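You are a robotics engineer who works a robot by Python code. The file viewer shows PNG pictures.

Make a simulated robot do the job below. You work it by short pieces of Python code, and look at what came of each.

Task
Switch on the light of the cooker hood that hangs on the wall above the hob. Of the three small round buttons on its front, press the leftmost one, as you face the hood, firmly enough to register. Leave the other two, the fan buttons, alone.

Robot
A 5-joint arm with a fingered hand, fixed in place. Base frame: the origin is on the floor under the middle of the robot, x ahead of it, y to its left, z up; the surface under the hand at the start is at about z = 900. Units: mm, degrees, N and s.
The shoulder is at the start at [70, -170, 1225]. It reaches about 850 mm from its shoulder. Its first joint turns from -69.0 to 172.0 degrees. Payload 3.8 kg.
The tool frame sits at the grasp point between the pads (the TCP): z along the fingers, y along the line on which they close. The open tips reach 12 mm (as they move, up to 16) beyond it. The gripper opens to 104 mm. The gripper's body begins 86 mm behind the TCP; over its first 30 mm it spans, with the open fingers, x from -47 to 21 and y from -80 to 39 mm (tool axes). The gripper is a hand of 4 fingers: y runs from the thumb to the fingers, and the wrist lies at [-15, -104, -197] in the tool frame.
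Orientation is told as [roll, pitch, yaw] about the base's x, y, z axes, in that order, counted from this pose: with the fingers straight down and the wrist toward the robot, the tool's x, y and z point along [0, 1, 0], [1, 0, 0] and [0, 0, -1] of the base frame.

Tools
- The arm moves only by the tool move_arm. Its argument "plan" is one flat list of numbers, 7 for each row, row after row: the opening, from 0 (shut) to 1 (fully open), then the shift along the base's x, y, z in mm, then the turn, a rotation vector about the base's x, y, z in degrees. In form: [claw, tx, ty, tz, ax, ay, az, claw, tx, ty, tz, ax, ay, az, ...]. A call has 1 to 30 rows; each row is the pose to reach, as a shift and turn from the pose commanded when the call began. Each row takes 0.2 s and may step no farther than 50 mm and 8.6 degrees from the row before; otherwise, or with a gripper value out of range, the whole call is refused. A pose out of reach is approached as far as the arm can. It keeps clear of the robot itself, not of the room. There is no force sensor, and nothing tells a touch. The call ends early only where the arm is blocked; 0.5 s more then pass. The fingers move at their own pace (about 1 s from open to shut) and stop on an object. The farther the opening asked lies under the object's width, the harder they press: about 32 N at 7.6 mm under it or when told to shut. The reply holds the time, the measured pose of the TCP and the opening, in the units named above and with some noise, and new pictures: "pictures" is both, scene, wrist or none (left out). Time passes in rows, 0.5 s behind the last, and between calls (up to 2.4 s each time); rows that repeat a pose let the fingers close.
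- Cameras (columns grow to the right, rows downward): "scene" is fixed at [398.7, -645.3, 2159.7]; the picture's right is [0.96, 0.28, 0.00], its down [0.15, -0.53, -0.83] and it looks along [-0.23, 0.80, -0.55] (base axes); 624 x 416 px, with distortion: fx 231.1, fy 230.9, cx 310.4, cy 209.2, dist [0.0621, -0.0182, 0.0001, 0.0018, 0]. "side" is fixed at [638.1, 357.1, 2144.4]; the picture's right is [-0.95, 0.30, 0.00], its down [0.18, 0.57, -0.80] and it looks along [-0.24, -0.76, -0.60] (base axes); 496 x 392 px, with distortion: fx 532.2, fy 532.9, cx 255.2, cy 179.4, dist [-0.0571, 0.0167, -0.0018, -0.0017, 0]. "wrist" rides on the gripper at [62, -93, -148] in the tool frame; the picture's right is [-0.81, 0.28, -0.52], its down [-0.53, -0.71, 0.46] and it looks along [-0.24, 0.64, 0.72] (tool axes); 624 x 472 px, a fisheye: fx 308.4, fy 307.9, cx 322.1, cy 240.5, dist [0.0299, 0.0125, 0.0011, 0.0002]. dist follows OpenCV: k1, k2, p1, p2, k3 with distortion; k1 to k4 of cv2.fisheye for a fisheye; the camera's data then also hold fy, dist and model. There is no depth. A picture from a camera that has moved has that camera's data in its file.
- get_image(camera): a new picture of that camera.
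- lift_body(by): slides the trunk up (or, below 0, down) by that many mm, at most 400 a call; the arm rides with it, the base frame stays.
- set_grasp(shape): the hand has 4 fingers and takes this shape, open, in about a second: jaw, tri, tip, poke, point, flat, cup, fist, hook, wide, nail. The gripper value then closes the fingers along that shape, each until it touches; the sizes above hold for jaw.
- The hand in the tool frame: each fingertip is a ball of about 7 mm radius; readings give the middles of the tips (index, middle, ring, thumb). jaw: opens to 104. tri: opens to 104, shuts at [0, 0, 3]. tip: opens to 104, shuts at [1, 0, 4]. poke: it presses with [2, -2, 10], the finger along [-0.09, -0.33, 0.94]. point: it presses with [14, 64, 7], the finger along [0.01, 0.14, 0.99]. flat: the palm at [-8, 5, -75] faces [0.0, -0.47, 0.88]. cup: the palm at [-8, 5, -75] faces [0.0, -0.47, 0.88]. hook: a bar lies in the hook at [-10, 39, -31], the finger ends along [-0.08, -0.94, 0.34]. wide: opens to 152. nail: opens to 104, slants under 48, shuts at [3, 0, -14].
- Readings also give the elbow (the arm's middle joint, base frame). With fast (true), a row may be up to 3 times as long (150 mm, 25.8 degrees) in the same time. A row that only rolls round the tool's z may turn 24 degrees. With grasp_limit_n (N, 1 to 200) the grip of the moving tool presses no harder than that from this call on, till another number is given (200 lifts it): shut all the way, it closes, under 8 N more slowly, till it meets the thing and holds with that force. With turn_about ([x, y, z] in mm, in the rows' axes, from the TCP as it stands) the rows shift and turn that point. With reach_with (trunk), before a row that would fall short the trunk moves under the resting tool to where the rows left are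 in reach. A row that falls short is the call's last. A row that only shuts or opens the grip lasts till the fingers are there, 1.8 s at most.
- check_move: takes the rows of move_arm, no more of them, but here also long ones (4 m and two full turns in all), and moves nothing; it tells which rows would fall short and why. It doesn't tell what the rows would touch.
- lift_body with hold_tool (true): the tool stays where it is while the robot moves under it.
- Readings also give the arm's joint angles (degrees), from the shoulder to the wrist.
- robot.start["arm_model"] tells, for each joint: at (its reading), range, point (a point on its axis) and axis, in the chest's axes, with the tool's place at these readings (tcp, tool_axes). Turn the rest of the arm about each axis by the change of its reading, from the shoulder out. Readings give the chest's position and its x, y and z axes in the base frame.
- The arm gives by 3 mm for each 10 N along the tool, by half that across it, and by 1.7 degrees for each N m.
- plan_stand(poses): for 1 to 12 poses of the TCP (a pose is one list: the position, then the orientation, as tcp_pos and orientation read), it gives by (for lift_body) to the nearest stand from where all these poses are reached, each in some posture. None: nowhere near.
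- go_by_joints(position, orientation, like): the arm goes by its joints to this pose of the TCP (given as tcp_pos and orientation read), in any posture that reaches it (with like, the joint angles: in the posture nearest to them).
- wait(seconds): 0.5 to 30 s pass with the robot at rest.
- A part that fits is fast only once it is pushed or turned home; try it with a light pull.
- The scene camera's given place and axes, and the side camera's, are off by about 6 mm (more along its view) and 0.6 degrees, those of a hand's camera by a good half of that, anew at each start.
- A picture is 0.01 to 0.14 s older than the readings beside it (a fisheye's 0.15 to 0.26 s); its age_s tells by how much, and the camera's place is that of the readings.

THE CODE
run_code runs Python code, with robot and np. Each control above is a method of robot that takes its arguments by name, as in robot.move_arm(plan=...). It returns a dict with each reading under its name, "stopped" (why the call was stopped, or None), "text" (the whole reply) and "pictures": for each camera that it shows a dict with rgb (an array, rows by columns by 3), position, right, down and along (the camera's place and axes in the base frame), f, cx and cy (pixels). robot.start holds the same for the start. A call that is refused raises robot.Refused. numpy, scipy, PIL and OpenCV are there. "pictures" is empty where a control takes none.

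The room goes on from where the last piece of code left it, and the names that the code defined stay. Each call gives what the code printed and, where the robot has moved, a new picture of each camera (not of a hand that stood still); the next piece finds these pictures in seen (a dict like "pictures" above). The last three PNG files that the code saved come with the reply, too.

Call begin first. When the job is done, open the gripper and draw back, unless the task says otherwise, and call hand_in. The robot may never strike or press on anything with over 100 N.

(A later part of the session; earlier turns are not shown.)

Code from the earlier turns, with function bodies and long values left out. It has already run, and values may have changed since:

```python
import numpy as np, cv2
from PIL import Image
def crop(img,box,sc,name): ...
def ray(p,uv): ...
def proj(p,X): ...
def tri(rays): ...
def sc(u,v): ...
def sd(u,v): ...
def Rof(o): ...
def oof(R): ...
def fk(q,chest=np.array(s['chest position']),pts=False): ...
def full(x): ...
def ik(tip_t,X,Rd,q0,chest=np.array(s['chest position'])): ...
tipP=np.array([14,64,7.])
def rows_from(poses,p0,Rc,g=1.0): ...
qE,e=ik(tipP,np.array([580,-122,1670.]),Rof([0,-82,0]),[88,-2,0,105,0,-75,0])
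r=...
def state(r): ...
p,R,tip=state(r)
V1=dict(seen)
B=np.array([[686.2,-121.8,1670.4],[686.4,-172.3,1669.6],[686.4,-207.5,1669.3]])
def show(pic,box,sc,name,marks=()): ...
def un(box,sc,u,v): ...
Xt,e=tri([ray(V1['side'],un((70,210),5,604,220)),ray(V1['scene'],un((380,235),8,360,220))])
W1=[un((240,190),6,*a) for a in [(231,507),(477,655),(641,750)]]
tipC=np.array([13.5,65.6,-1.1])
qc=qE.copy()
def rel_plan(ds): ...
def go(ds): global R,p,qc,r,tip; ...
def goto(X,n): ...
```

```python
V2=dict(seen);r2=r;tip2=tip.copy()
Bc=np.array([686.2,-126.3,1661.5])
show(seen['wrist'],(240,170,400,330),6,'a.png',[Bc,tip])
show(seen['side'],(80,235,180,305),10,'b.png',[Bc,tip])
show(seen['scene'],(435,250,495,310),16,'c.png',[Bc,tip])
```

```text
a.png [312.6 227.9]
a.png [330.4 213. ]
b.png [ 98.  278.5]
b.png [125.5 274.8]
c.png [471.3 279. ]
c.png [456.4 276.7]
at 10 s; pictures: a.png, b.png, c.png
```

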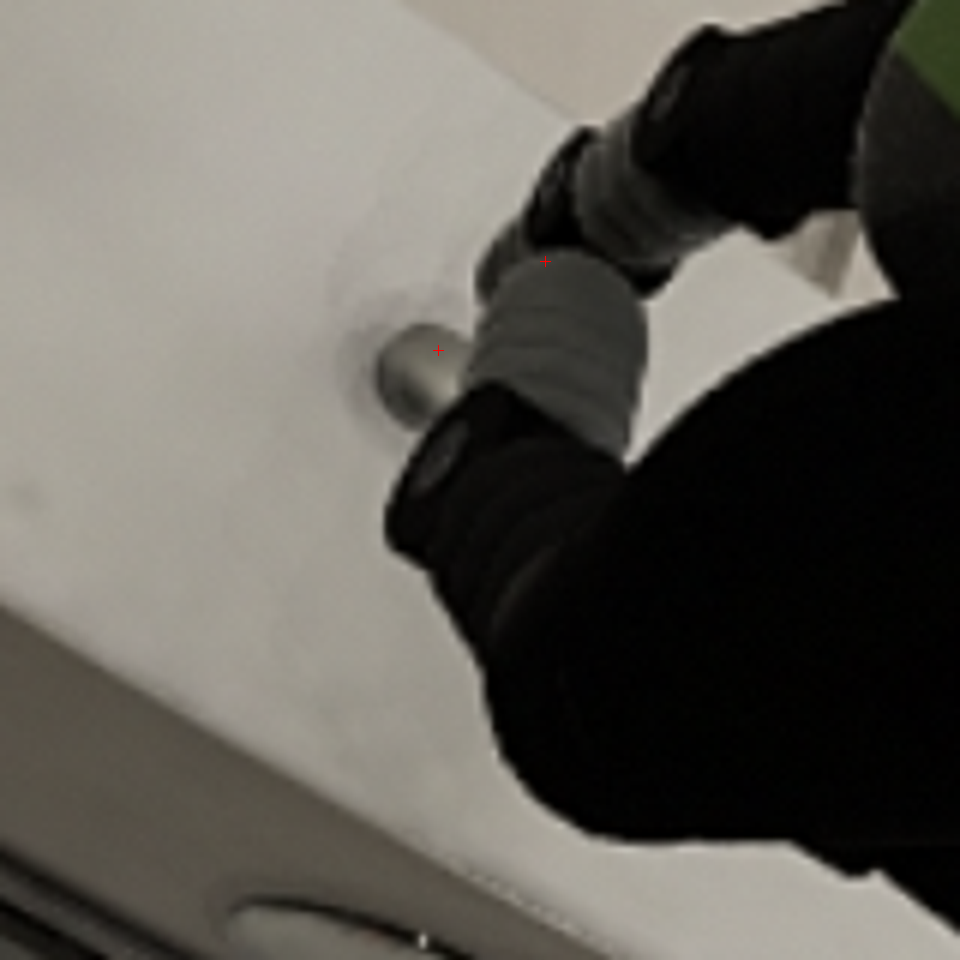

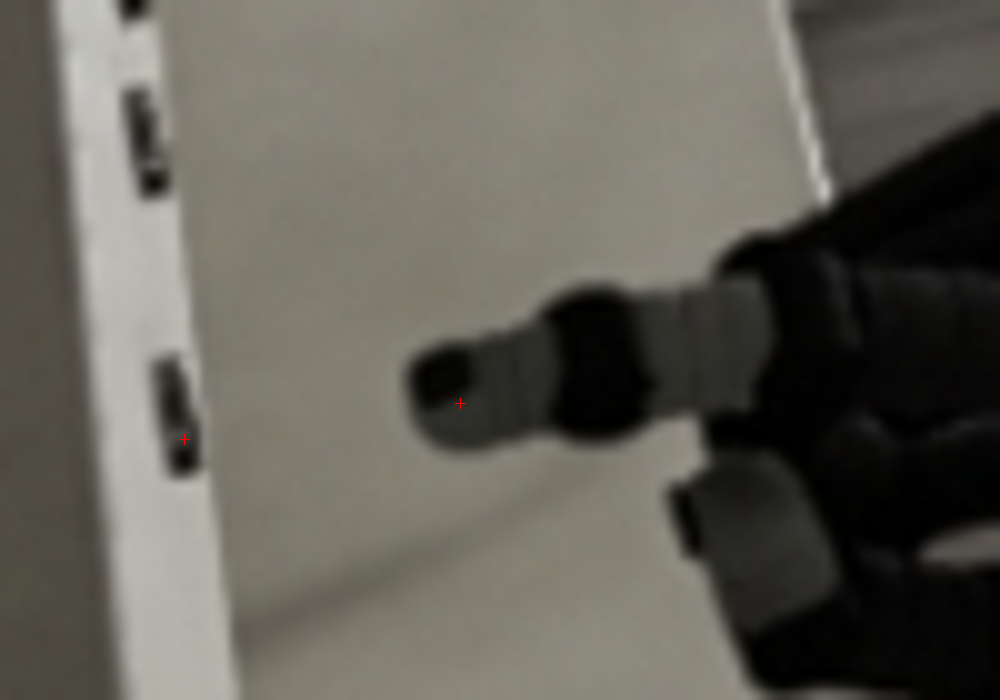

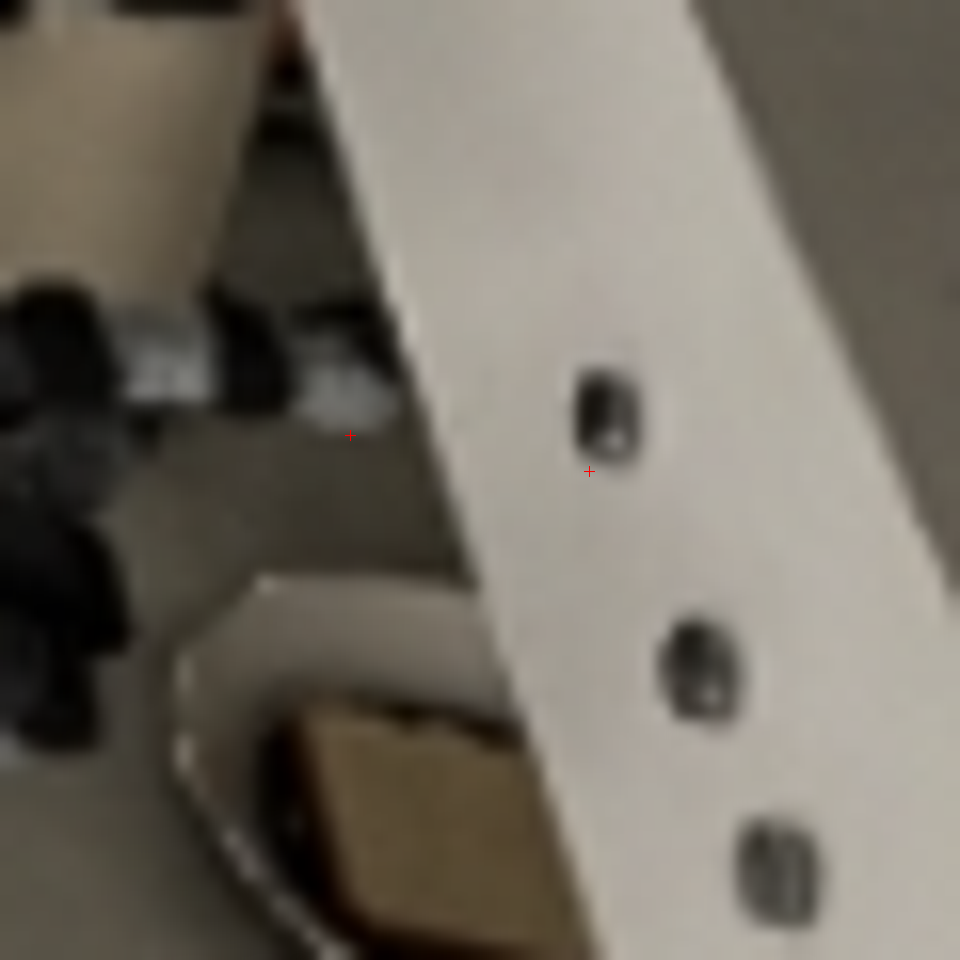

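```python
Xt,e=tri([ray(V2['side'],un((80,235),10,464,393)),ray(V2['scene'],un((435,250),16,345,370))])
Xb,e2=tri([ray(V2['side'],un((80,235),10,179,416)),ray(V2['scene'],un((435,250),16,607,417))])
print(Xt,e,Xb,e2,'gap',Xb-Xt,'button',tip2+Xb-Xt)
o,d=ray(V2['wrist'],un((240,170),6,430,377));print(o+d*(686-o[0])/d[0])
print(tri([(o,d),ray(V1['wrist'],W1[0])]))
r=robot.wait(seconds=1.5);p,R,tip=state(r);print(tip,r['text'])
```

```text
[ 651.96052972 -119.30889461 1665.98677079] [0.4, 0.4] [ 686.28328648 -122.1720928  1670.06292593] [0.6, 0.6] gap [34.32275676 -2.86319819  4.07615514] button [ 687.63430548 -128.72099908 1662.17640719]
[ 686.         -126.95471249 1657.0084426 ]
(array([ 691.1538462 , -127.52428134, 1660.55376068]), [0.6, 0.6])
[ 652.81154872 -125.95780089 1658.20025206] time: 11.3
tcp_pos: [644.3, -140.7, 1596.5]
orientation: [-5.1, -81.8, 6.1]
grip_width: 96.1
shape: point
fingertips: [[13.8, 62.5, -0.1], [-9.7, -7.0, -57.4], [-24.6, -10.0, -63.0], [17.8, 31.0, -27.0]]
joint angles: [86.9, -1.5, 0.0, 94.3, 0.0, -62.4, -0.9]
elbow: [410.5, -161.0, 1234.8]
trunk travel left (down, up): [-677.0, 263.0]
chest position: [0.8, -1.3, 1225.2]
chest axes: [[1.0, 0.0, -0.0001], [0.0, 1.0, 0.0001], [0.0001, -0.0001, 1.0]]
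at 11 s; pictures: scene, wrist, side
```

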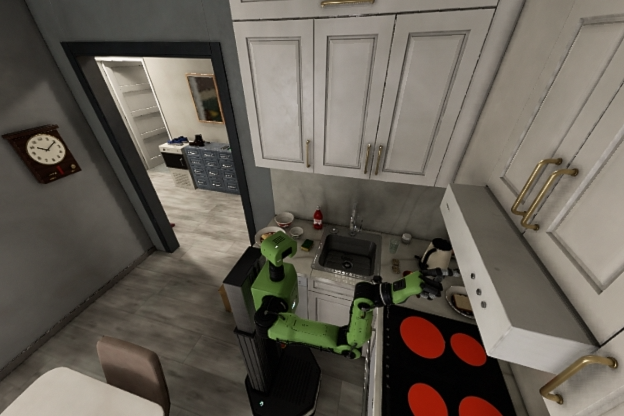

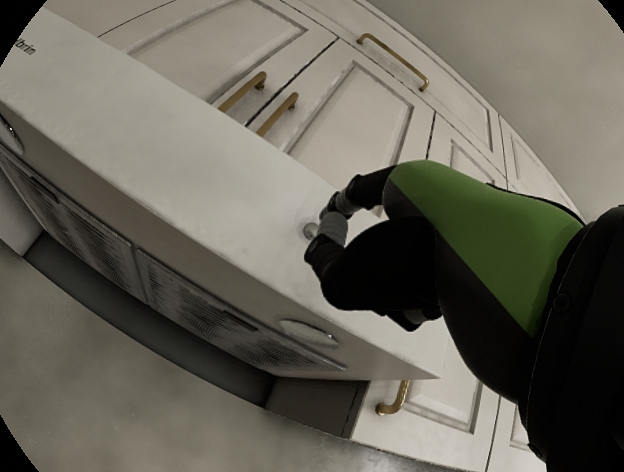

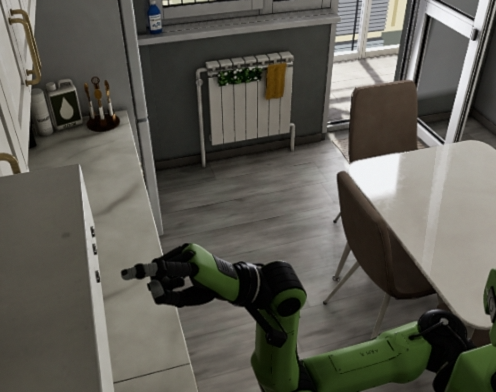

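```python
tipC=np.array([13.8,62.5,-0.1])
goto([673,-128,1661],5)
def look():
    show(seen['wrist'],(260,150,400,290),6,'a.png')
    show(seen['side'],(80,245,150,305),12,'b.png')
    show(seen['scene'],(445,255,495,305),16,'c.png')
look()
```

```text
None tip [ 671.5 -128.2 1661.5] [88.0, -1.2, 0.0, 89.3, 0.0, -58.5, -0.8] [13.8, 62.5, -0.1]
at 13 s; pictures: scene, wrist, side, a.png, b.png, c.png
```

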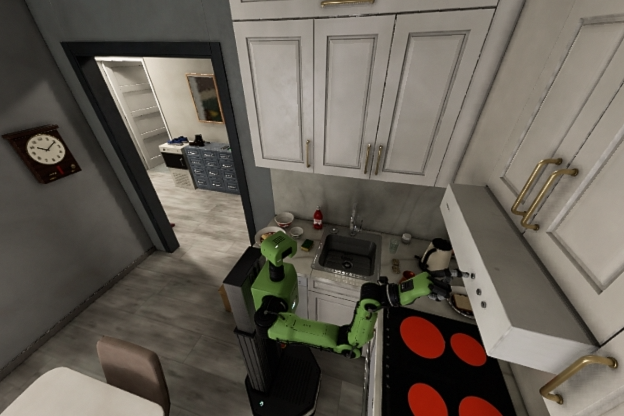

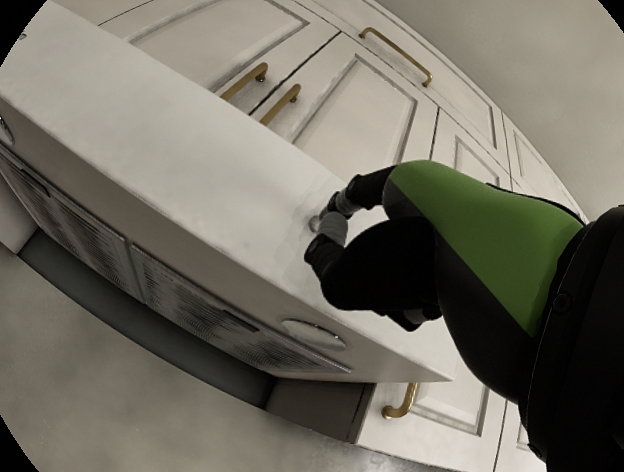

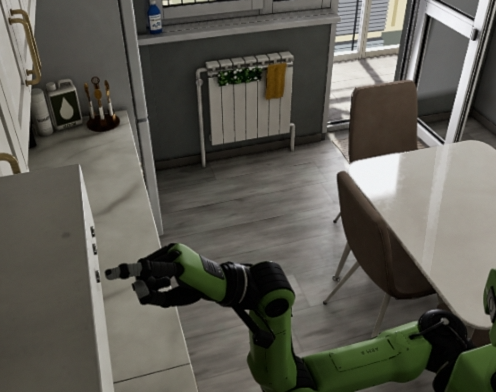

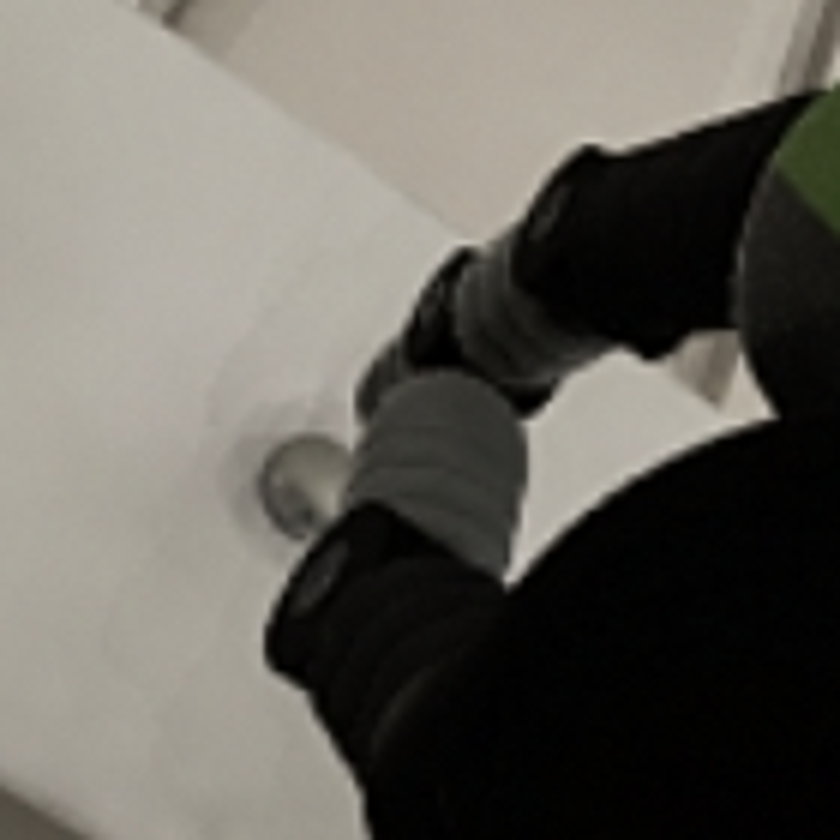

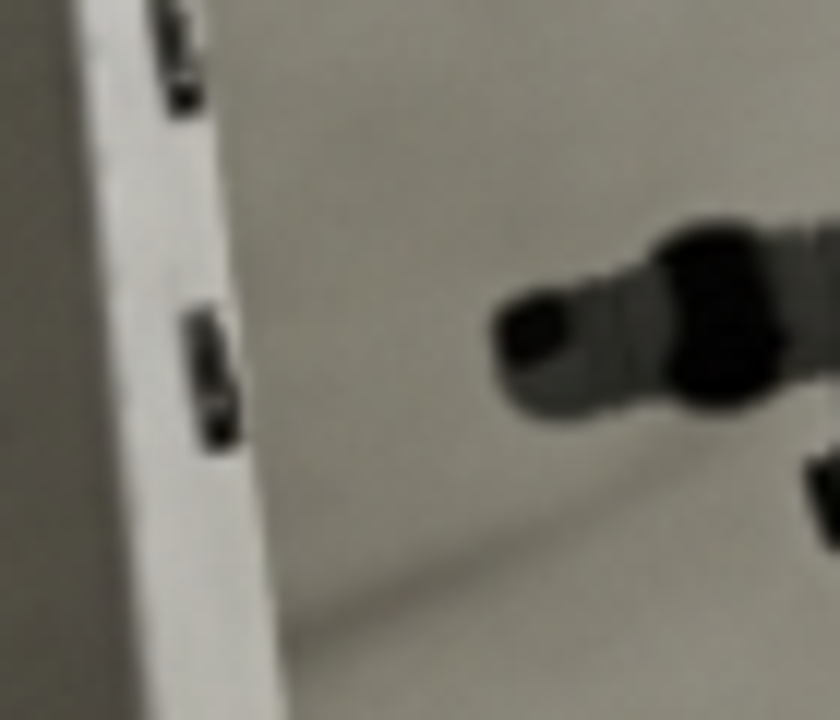

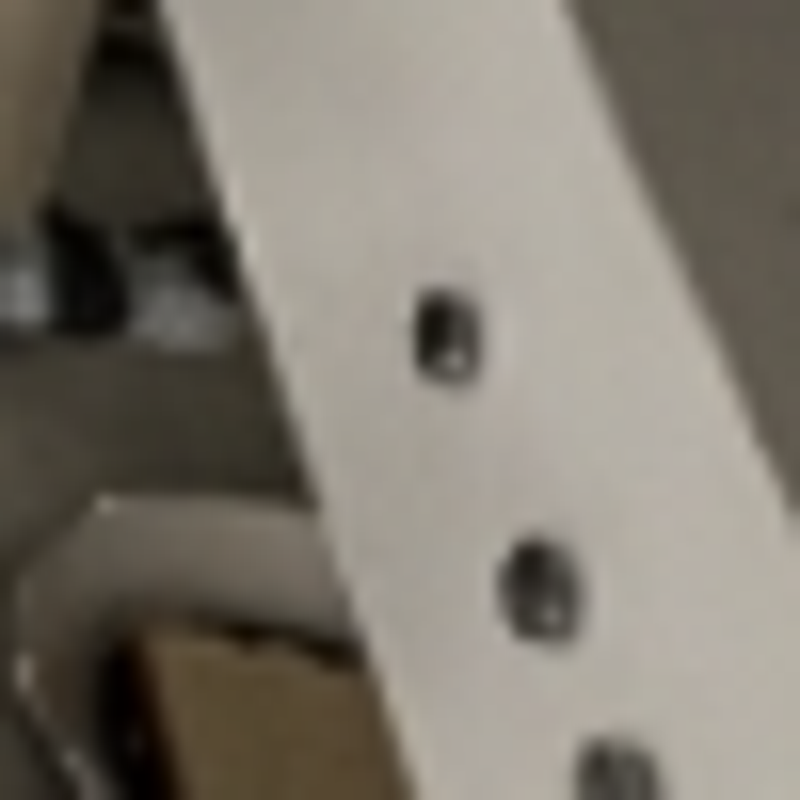

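```python
V3=dict(seen);tip3=tip.copy();look()
```

```text
at 13 s; pictures: a.png, b.png, c.png
```

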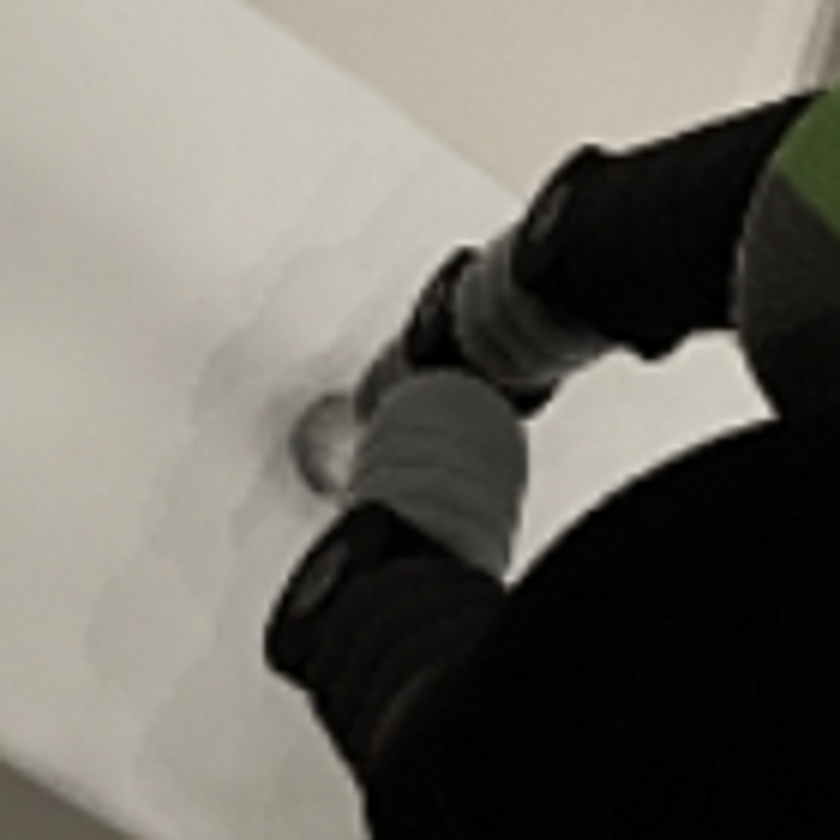

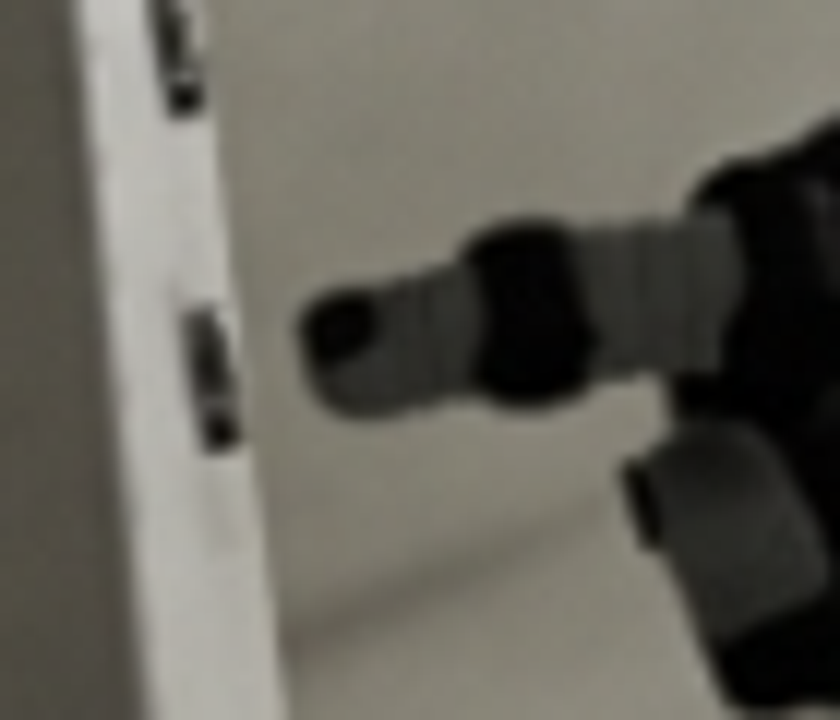

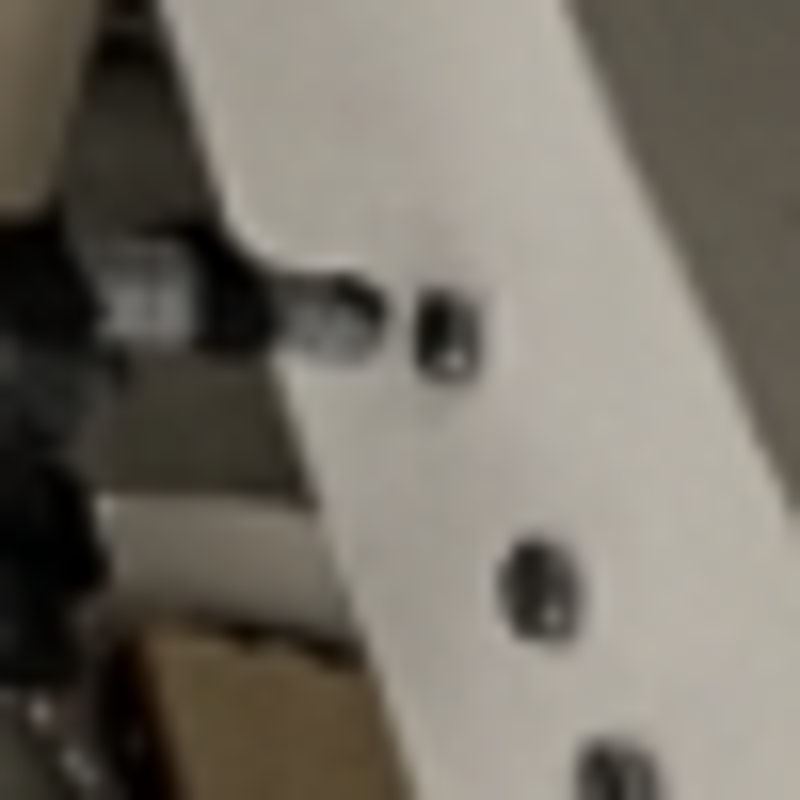

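```python
Xt,e=tri([ray(V3['side'],un((80,245),12,365,353)),ray(V3['scene'],un((445,255),16,338,320))])
Xb,e2=tri([ray(V3['side'],un((80,245),12,213,380)),ray(V3['scene'],un((445,255),16,447,337))])
print('gap',Xb-Xt)
go([[x,0,-0.5] for x in (2,4,6,7.5,9,10,11,11)])
print('commanded tip',(fk(qc)[0]+fk(qc)[1]@tipC).round(1))
```

```text
gap [15.00813661  0.17331424  0.98316543]
None tip [ 679.6 -128.8 1663. ] [87.9, -1.3, 0.0, 87.1, 0.0, -55.8, -0.7] [13.7, 63.2, -0.1]
commanded tip [ 684.  -129.1 1661.2]
at 15 s; pictures: scene, wrist, side
```

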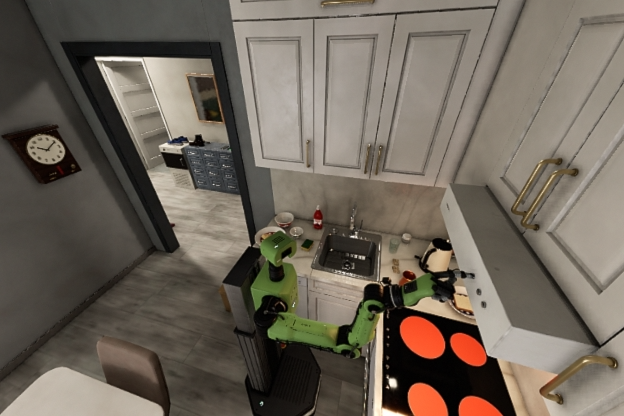

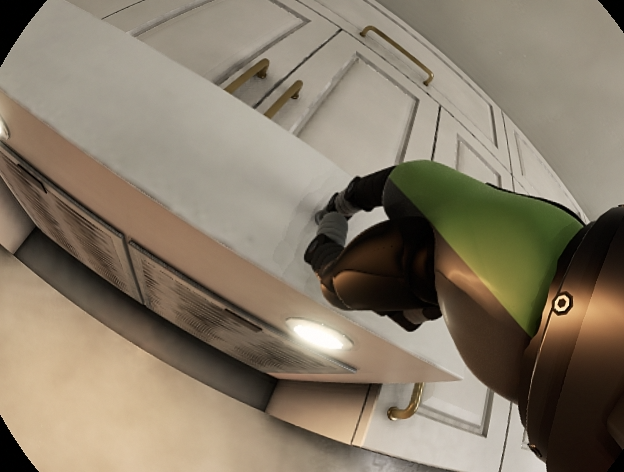

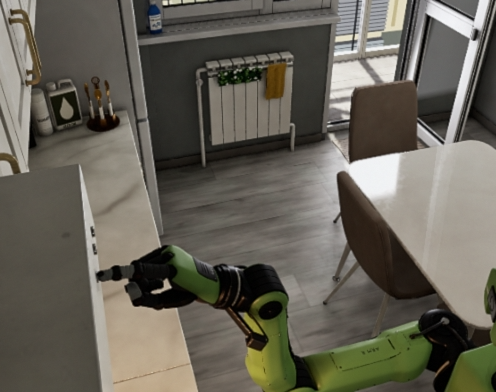

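```python
V4=dict(seen);look()
```

```text
at 15 s; pictures: a.png, b.png, c.png
```

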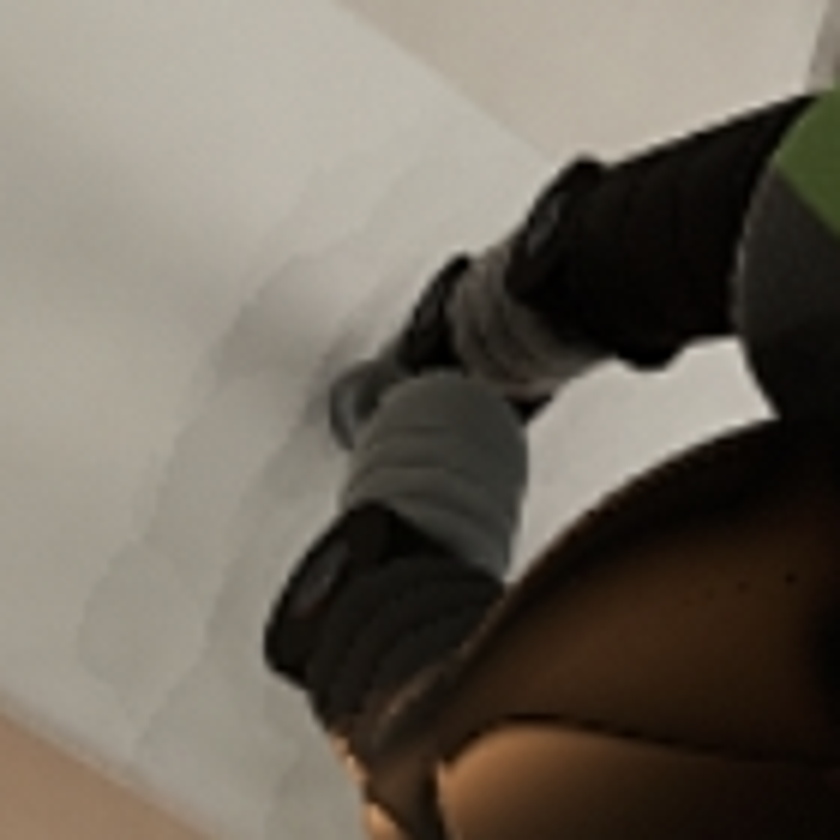

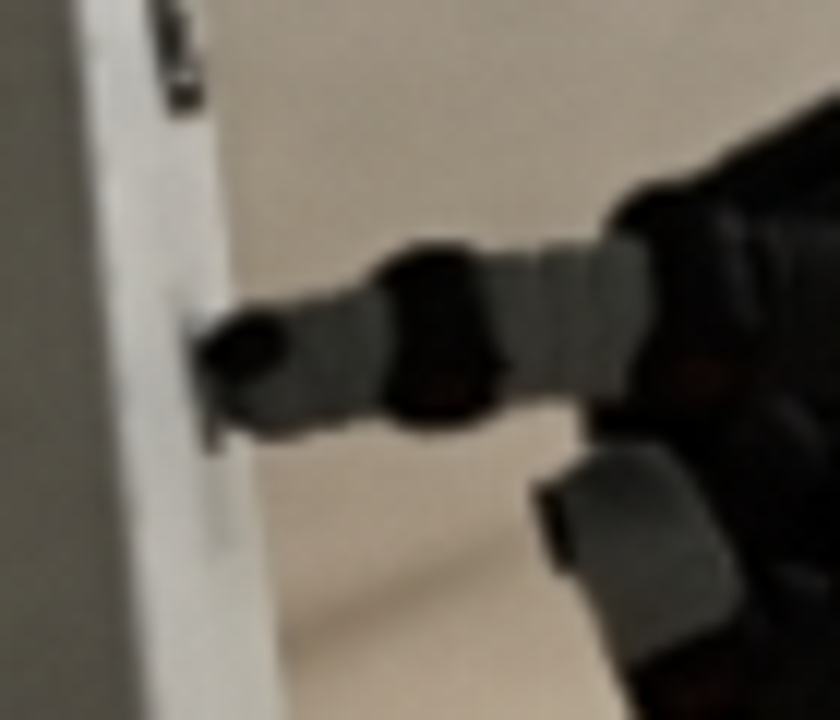

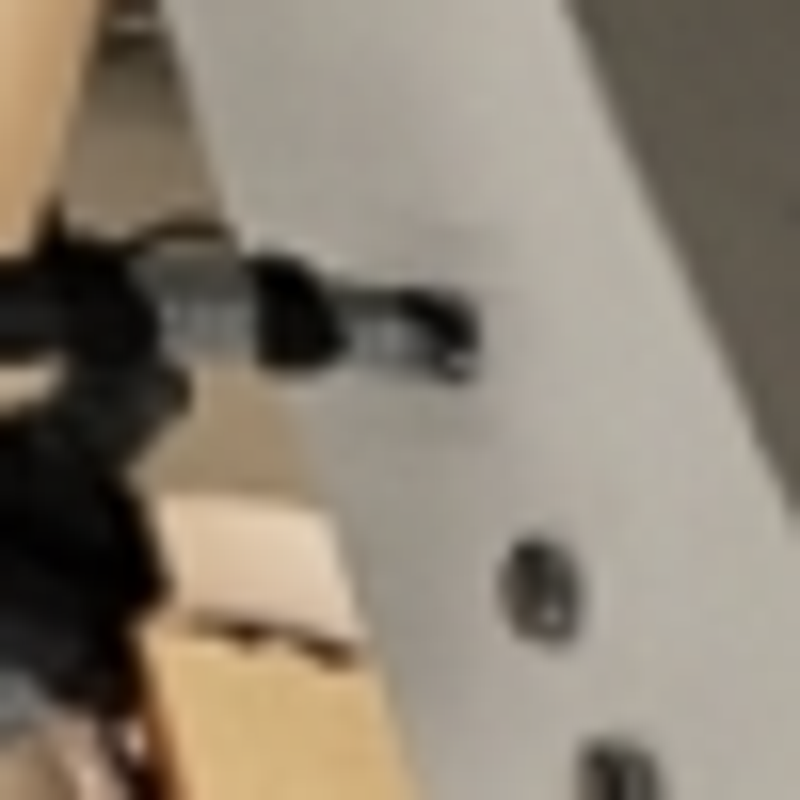

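```python
go([[x,0,0] for x in (-5,-12,-25,-45,-70,-95,-115,-130,-135,-135)])
if not r['stopped']:
    r=robot.set_grasp(shape='jaw')
    r=robot.wait(seconds=3);print(r['text'])
```

```text
None tip [ 548.  -128.6 1660.3] [89.1, -1.5, 0.0, 113.1, 0.0, -83.4, -0.9] [13.5, 62.0, -0.4]
time: 21.0
tcp_pos: [539.8, -143.5, 1599.2]
orientation: [-5.1, -81.8, 6.1]
grip_width: 101.7
shape: jaw
fingertips: [[5.8, 58.6, 2.6], [-11.1, 59.0, 3.9], [-27.8, 60.2, -0.1], [-0.1, -59.5, 2.3]]
joint angles: [89.1, -1.5, 0.0, 113.1, 0.0, -83.4, -0.9]
elbow: [411.7, -161.7, 1248.6]
trunk travel left (down, up): [-677.0, 263.0]
chest position: [0.7, -1.0, 1224.7]
chest axes: [[1.0, 0.0, -0.0001], [0.0, 1.0, 0.0001], [0.0001, -0.0001, 1.0]]
at 21 s; pictures: scene, wrist, side
```

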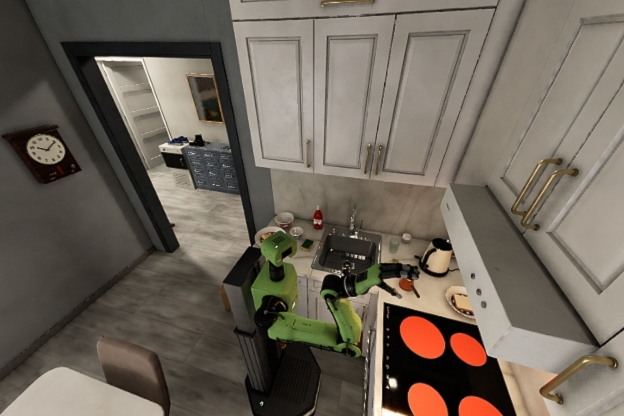

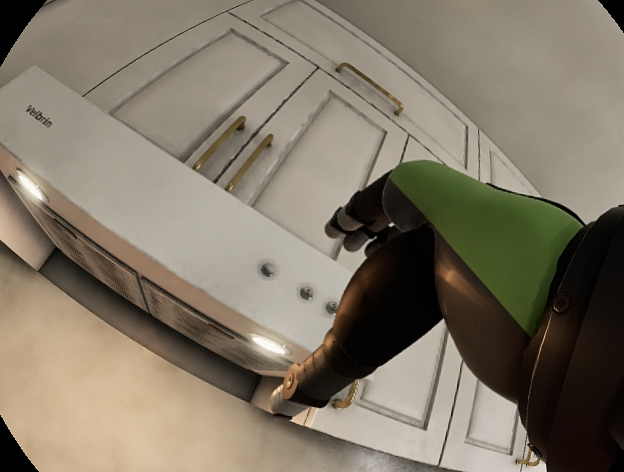

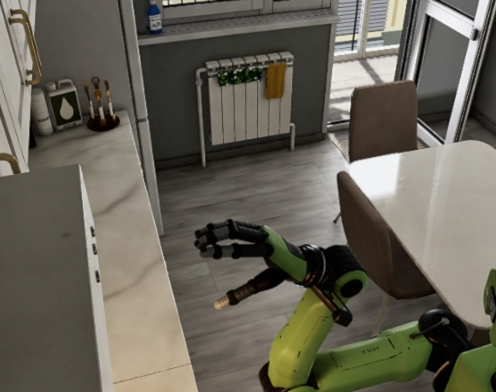

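Request:
hand_in()

```text
Handed in.
```

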